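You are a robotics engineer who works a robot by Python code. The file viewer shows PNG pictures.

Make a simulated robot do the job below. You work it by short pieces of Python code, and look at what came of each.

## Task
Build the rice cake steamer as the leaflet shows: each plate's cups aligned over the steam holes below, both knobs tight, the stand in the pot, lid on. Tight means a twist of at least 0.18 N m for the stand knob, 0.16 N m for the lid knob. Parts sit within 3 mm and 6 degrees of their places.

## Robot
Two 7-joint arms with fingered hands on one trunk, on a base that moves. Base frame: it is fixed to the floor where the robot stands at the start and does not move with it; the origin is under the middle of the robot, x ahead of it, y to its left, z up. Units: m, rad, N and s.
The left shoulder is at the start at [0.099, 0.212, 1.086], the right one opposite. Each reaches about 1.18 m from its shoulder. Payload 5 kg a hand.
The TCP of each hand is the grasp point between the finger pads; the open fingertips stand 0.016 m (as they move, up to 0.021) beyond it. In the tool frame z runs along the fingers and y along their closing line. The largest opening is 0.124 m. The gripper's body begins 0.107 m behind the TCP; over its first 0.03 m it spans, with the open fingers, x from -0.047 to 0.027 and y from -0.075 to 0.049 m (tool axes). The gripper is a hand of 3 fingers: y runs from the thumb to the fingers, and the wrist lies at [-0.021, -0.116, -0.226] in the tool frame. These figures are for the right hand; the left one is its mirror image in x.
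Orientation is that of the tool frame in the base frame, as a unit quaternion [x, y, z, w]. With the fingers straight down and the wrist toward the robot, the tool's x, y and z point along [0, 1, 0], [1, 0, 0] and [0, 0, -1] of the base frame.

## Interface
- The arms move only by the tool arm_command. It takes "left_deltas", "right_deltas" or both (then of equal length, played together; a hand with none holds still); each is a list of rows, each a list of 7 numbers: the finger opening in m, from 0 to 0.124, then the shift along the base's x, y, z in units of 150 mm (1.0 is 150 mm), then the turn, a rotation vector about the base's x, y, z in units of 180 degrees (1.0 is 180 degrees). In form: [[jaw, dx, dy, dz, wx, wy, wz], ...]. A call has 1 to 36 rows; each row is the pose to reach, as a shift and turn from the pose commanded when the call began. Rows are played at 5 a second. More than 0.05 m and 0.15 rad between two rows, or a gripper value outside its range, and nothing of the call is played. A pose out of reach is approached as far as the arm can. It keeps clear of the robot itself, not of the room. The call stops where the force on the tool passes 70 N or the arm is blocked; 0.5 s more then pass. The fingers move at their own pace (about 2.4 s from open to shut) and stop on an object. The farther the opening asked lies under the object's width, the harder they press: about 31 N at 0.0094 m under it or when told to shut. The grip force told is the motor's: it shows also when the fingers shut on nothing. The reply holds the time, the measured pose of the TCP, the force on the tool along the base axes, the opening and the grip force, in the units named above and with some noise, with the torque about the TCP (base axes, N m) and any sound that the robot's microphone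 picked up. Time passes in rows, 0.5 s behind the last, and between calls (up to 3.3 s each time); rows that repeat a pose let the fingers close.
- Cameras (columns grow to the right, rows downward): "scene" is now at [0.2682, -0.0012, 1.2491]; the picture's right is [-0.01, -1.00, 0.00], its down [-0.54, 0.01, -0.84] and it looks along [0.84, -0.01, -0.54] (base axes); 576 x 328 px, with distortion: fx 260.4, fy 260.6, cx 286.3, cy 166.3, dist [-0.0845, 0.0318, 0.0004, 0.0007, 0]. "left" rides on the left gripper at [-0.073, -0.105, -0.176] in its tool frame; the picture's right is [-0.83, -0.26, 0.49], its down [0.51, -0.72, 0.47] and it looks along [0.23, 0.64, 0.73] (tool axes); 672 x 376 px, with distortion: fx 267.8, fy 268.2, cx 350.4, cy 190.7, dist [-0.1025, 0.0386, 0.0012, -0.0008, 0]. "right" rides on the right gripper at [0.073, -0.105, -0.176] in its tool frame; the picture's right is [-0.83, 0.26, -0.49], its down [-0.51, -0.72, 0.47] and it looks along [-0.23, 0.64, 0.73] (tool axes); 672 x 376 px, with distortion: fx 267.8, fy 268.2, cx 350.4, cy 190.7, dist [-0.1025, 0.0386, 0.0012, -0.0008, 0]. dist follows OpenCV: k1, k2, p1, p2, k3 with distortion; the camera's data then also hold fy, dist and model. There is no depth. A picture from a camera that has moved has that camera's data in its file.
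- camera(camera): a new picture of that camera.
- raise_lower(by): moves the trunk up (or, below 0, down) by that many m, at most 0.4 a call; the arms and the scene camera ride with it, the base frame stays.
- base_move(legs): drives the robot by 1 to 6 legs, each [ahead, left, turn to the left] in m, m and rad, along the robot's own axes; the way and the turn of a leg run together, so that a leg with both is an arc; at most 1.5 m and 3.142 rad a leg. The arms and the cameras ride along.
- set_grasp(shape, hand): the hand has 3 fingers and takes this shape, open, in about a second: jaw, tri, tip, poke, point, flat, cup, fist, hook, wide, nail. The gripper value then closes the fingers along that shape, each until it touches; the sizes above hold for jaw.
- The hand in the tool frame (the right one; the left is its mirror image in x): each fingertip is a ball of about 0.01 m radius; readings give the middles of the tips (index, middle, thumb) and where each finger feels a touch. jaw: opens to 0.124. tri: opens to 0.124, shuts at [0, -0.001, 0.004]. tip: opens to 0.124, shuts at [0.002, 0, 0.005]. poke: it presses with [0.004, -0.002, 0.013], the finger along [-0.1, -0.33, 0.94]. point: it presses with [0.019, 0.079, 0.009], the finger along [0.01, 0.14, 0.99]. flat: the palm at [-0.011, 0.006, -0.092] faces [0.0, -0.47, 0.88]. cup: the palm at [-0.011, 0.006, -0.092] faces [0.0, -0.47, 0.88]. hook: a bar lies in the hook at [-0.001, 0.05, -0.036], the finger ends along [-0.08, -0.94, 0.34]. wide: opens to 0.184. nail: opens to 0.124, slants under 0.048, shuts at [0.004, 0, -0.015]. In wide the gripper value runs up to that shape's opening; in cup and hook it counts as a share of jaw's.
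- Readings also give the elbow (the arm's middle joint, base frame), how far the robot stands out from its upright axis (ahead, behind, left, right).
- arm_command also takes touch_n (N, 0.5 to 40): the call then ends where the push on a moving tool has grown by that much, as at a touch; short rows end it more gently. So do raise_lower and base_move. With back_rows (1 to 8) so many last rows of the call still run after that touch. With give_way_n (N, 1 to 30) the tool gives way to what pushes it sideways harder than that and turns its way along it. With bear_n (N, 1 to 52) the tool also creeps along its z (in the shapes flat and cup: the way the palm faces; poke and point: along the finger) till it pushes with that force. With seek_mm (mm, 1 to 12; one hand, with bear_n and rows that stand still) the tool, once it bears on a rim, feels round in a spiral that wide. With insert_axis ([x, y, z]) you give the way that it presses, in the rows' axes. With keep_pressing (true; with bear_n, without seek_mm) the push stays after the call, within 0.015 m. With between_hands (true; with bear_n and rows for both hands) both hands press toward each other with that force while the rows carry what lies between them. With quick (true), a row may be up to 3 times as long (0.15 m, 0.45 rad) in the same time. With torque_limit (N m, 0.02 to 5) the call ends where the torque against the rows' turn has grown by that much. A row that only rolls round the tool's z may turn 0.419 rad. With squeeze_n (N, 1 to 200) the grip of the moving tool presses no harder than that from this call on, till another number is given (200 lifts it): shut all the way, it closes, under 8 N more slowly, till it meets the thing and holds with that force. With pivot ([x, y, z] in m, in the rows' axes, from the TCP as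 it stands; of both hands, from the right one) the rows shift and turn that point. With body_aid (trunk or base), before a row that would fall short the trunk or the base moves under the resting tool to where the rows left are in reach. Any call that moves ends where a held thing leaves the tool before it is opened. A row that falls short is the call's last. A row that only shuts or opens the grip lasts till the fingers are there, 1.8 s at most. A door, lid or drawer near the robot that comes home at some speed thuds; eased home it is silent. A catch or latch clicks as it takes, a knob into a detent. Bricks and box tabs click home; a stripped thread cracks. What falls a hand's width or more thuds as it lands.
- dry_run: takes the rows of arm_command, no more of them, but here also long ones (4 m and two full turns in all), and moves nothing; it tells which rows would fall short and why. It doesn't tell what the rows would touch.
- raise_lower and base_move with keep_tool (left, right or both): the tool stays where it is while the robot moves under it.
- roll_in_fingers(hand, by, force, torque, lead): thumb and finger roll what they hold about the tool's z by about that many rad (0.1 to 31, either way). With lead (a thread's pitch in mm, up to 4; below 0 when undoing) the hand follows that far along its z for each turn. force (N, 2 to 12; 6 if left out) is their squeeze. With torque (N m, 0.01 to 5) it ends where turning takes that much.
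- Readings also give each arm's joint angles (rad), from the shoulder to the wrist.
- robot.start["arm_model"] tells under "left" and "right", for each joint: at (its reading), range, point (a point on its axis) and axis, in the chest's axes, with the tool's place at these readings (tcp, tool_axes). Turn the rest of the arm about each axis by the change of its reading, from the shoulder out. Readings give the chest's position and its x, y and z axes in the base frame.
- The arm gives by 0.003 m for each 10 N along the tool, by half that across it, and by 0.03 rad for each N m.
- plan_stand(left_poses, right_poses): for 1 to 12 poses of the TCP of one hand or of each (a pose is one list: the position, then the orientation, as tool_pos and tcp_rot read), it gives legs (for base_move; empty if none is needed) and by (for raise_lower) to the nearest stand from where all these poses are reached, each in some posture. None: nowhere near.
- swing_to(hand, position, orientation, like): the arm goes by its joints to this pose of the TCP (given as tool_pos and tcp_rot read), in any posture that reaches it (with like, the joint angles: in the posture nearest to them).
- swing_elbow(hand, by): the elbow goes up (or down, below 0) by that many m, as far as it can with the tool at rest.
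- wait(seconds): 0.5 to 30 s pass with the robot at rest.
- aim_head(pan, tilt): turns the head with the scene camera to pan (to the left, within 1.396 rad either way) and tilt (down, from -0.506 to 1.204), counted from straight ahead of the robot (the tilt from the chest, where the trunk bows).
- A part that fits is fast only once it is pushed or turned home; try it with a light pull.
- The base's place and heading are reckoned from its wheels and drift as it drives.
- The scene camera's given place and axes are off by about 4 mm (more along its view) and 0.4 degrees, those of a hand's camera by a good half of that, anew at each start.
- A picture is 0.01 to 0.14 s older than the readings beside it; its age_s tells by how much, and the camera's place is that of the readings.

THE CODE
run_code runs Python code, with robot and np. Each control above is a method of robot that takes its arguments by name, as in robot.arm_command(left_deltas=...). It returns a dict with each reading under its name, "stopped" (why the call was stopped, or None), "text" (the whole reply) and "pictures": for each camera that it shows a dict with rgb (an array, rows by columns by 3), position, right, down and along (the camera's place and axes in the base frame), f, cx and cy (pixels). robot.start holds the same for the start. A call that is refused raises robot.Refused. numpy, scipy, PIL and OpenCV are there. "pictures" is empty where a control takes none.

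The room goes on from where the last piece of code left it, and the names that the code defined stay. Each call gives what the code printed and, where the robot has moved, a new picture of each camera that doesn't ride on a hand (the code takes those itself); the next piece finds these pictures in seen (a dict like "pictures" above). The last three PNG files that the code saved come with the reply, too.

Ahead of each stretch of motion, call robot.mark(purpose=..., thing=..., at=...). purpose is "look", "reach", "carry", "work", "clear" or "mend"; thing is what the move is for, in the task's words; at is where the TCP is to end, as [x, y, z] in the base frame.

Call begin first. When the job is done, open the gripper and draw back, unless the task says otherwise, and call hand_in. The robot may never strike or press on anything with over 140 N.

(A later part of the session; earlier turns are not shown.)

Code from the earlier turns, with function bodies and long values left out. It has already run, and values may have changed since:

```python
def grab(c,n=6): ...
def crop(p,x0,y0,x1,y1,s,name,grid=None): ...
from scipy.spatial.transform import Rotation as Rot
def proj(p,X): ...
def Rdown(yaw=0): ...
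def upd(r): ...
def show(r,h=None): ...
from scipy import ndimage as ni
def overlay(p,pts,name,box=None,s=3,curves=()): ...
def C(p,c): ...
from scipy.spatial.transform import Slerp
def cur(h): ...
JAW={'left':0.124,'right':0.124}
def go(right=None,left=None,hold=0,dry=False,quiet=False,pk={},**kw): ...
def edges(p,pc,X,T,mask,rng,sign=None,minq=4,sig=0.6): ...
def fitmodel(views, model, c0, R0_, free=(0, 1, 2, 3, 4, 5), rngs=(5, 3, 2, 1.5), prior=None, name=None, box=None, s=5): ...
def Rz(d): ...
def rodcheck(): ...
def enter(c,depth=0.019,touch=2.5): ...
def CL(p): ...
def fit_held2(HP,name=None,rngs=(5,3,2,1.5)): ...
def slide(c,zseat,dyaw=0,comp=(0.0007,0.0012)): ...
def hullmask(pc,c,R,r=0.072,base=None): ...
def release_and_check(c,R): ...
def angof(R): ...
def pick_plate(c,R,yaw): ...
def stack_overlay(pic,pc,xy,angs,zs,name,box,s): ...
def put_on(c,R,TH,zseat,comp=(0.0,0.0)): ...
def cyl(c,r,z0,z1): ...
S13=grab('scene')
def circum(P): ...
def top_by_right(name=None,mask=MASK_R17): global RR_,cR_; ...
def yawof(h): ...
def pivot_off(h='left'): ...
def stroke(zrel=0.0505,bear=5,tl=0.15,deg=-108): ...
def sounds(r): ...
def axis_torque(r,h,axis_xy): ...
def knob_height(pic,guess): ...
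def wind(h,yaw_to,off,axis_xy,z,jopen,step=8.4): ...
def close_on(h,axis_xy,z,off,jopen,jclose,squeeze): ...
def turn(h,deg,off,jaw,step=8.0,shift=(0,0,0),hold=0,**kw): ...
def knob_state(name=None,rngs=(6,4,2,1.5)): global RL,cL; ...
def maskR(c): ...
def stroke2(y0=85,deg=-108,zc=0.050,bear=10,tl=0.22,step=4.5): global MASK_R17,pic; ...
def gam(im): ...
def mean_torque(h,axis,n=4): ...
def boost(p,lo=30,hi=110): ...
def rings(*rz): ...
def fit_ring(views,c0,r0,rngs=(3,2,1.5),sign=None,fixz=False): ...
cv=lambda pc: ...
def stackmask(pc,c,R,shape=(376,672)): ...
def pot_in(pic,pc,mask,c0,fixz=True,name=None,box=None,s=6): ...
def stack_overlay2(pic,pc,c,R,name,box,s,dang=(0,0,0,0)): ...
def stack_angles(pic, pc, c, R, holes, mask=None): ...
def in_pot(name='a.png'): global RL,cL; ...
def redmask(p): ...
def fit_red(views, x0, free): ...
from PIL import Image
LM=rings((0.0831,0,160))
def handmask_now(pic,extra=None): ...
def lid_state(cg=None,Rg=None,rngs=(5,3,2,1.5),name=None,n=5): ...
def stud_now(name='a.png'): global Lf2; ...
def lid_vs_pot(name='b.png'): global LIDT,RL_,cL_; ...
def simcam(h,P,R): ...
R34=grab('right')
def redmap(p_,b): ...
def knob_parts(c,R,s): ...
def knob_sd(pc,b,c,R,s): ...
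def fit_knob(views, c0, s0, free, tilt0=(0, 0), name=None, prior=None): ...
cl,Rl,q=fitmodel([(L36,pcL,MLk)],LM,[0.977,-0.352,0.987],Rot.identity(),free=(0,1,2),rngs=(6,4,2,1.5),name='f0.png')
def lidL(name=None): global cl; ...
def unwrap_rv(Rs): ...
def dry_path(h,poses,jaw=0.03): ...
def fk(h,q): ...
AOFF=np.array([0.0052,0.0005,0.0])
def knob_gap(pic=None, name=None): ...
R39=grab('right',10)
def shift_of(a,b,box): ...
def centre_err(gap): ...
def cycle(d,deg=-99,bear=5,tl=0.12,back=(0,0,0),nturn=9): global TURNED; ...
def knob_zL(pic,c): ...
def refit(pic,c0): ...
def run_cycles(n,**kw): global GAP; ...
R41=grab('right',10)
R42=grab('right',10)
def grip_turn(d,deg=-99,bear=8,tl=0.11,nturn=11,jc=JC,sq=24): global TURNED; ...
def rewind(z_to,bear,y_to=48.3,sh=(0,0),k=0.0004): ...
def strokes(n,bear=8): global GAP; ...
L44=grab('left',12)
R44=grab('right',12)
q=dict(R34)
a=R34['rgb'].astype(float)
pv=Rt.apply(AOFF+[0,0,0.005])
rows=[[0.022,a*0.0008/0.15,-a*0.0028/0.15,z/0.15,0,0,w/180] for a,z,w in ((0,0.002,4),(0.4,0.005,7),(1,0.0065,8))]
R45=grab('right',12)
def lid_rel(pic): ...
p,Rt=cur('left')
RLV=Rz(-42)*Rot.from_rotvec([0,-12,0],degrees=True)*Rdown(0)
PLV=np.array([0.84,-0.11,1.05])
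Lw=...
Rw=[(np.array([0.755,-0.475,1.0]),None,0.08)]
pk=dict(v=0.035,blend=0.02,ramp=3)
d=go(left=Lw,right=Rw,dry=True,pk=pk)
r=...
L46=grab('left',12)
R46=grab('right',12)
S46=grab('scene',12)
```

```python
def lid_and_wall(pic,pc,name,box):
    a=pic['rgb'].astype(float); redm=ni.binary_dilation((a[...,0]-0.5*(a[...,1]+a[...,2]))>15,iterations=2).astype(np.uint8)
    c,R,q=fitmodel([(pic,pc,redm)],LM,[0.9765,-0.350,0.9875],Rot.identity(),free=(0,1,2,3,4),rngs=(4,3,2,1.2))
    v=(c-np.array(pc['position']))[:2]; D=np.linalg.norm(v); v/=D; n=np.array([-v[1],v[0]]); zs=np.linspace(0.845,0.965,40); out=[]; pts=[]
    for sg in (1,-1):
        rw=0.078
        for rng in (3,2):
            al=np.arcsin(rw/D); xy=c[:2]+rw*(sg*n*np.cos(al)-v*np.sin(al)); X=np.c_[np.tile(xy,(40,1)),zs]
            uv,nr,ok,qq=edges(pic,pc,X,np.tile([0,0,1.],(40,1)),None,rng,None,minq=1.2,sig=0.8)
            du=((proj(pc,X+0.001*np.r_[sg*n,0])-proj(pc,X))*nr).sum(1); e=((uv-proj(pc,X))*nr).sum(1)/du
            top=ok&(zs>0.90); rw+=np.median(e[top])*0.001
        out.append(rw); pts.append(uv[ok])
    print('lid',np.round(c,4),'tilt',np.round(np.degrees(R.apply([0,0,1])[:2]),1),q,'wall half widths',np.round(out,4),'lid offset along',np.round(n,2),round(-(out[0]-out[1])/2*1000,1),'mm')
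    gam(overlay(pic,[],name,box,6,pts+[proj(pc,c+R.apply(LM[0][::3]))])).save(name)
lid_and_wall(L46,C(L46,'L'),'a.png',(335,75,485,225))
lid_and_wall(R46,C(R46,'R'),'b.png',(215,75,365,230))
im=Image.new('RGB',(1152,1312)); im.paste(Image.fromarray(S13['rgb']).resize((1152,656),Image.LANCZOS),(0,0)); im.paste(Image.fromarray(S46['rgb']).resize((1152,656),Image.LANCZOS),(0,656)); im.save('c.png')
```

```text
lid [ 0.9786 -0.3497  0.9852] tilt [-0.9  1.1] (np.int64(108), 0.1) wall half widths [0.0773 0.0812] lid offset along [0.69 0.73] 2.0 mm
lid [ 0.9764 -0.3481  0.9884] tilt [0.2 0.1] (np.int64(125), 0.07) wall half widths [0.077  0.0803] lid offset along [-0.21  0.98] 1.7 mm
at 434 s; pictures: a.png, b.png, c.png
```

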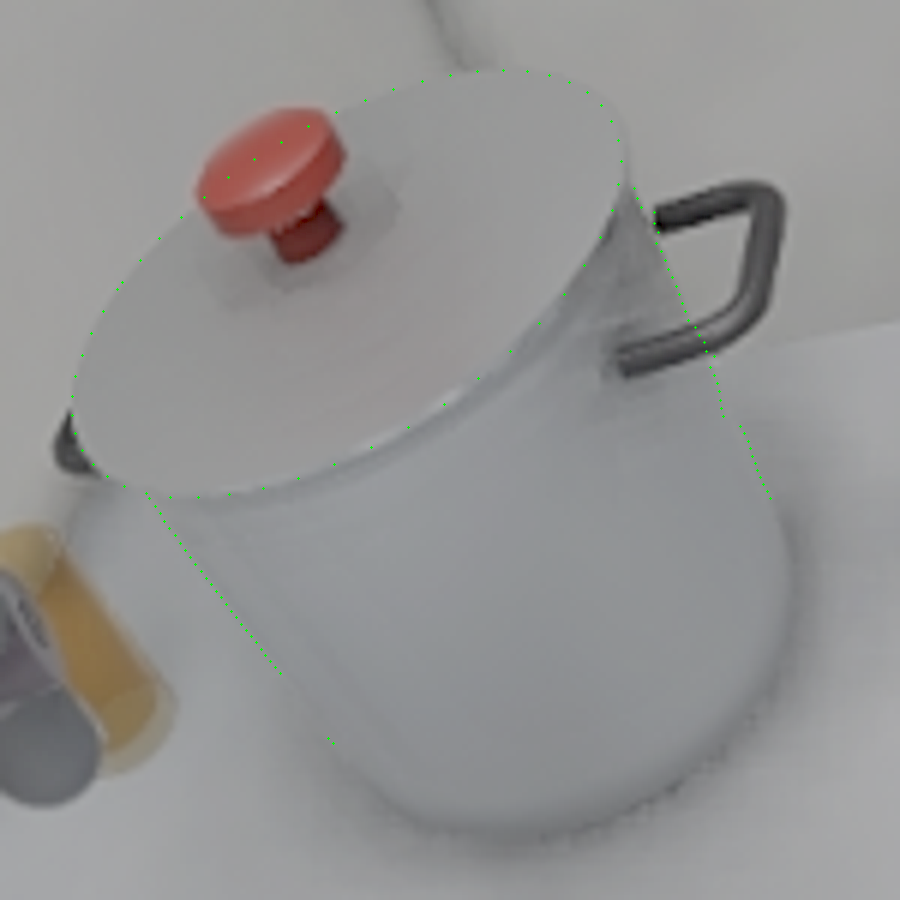

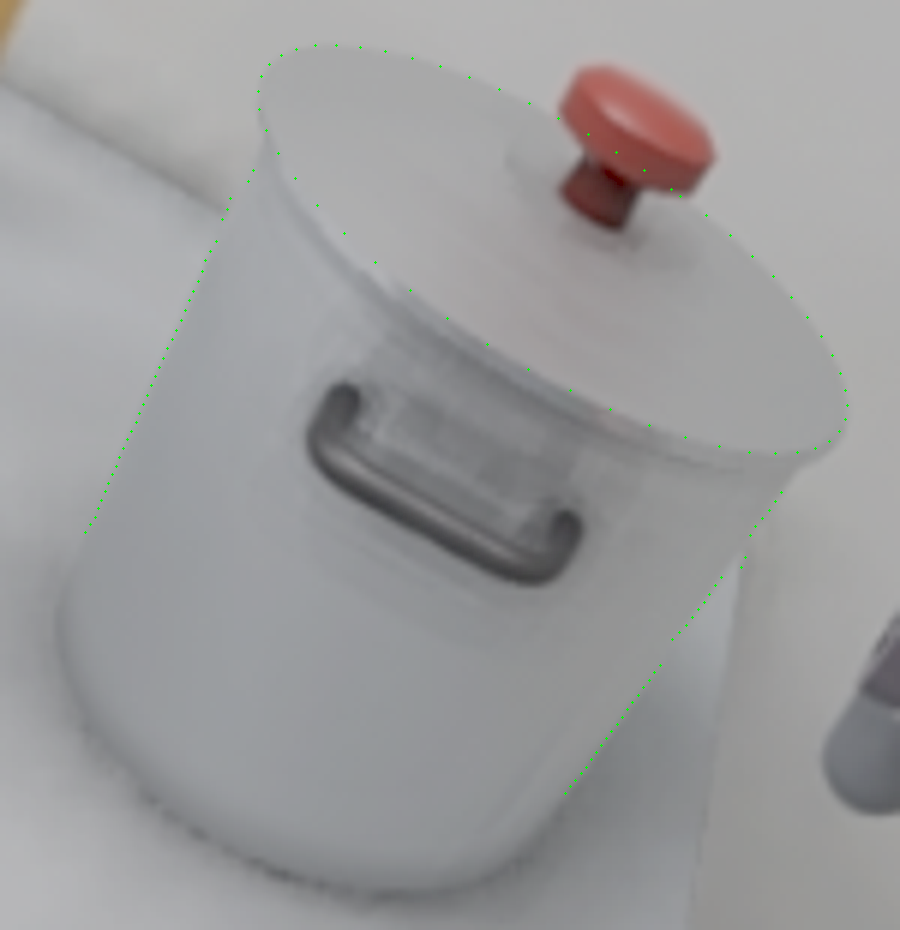

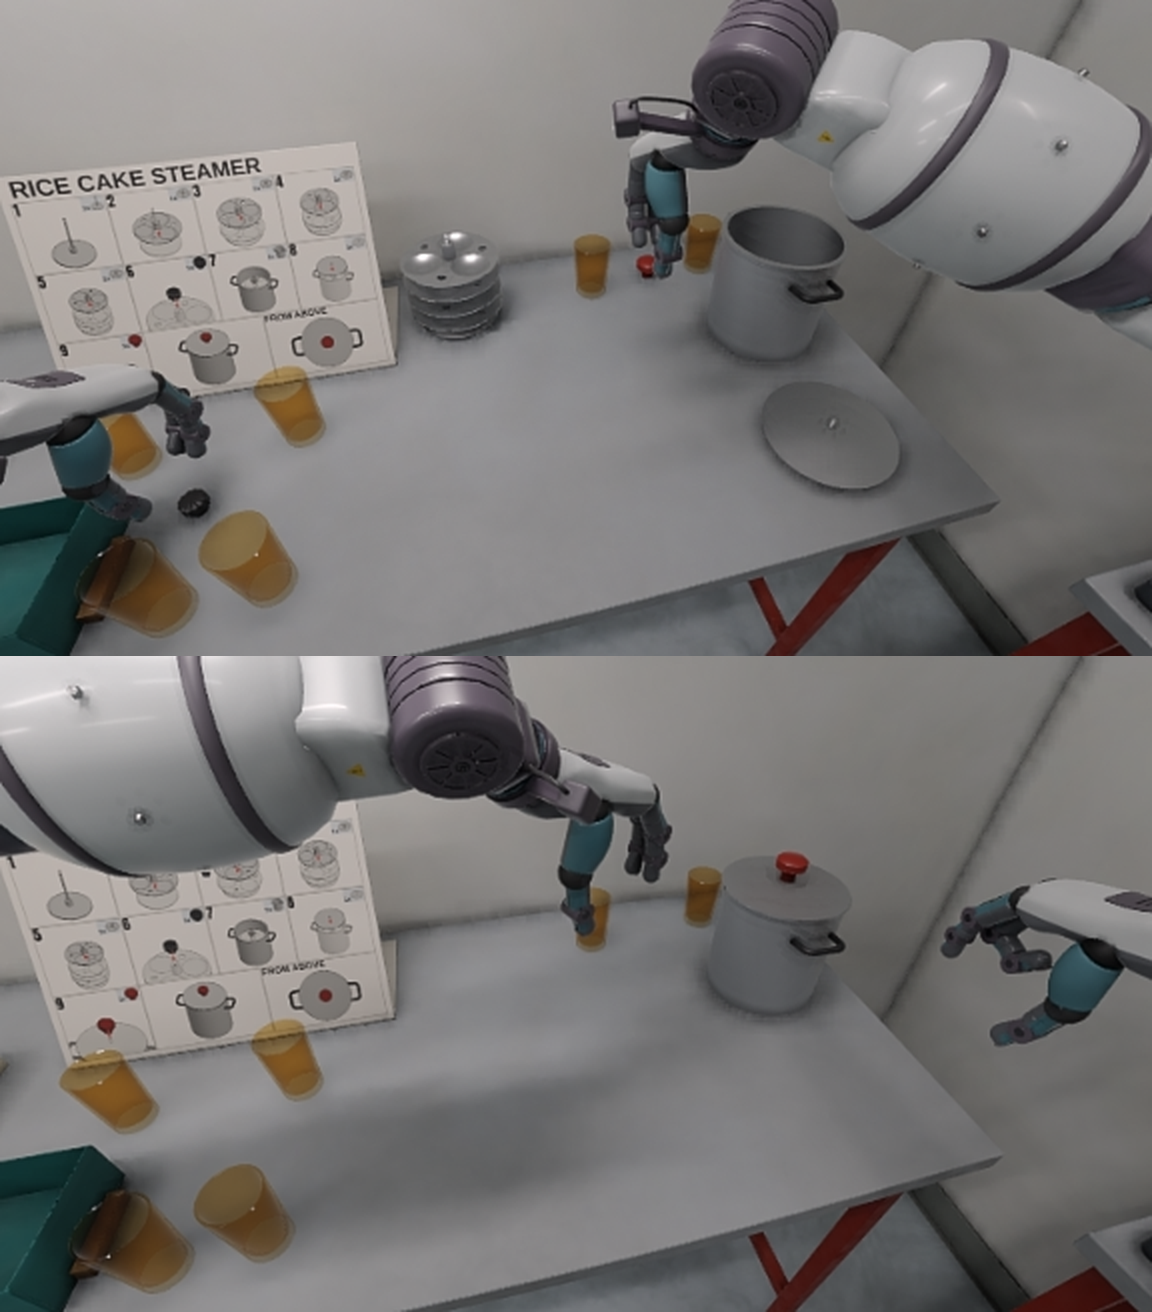

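```python
for nm,pic in (('just placed',R34),('R39',R39),('R41',R41),('R42',R42),('tightened',R44),('eased',R45)):
    print(nm,end=': '); lid_and_wall(pic,C(pic,'R'),'tmp_w.jpg',(215,75,365,230))
for k in range(2):
    Lx=grab('left',12); Rx=grab('right',12)
    print('now L',end=': '); lid_and_wall(Lx,C(Lx,'L'),'tmp_w.jpg',(335,75,485,225))
    print('now R',end=': '); lid_and_wall(Rx,C(Rx,'R'),'tmp_w.jpg',(215,75,365,230))
```

```text
just placed: lid [ 0.9773 -0.3534  0.9874] tilt [0.3 0. ] (np.int64(142), 0.05) wall half widths [0.0802 0.0782] lid offset along [-0.19  0.98] -1.0 mm
R39: lid [ 0.9736 -0.3515  0.9876] tilt [-1.1 -0.6] (np.int64(130), 0.1) wall half widths [0.0773 0.0788] lid offset along [-0.2   0.98] 0.7 mm
R41: lid [ 0.9736 -0.3525  0.9871] tilt [-0.8 -0.1] (np.int64(126), 0.12) wall half widths [0.078  0.0781] lid offset along [-0.2   0.98] 0.0 mm
R42: lid [ 0.9738 -0.3531  0.9868] tilt [-0.8 -0.1] (np.int64(130), 0.13) wall half widths [0.0785 0.0775] lid offset along [-0.19  0.98] -0.5 mm
tightened: lid [ 0.9731 -0.352   0.9879] tilt [-0.9 -0.6] (np.int64(132), 0.09) wall half widths [0.0769 0.0788] lid offset along [-0.19  0.98] 0.9 mm
eased: lid [ 0.973  -0.3496  0.9868] tilt [-0.9 -0.6] (np.int64(135), 0.09) wall half widths [0.077  0.0788] lid offset along [-0.2   0.98] 0.9 mm
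now L: lid [ 0.9784 -0.3496  0.9853] tilt [-0.8  1.1] (np.int64(109), 0.11) wall half widths [0.0773 0.0812] lid offset along [0.69 0.73] 1.9 mm
now R: lid [ 0.9764 -0.3481  0.9884] tilt [0.2 0.1] (np.int64(125), 0.07) wall half widths [0.077  0.0803] lid offset along [-0.21  0.98] 1.6 mm
now L: lid [ 0.9784 -0.3496  0.9853] tilt [-0.8  1.1] (np.int64(108), 0.11) wall half widths [0.0773 0.0812] lid offset along [0.69 0.73] 2.0 mm
now R: lid [ 0.9764 -0.3481  0.9884] tilt [0.2 0.1] (np.int64(126), 0.07) wall half widths [0.077  0.0803] lid offset along [-0.21  0.98] 1.6 mm
at 434 s; pictures: none, as the robot has not moved
```

Request:
hand_in()

```text
Handed in.
```

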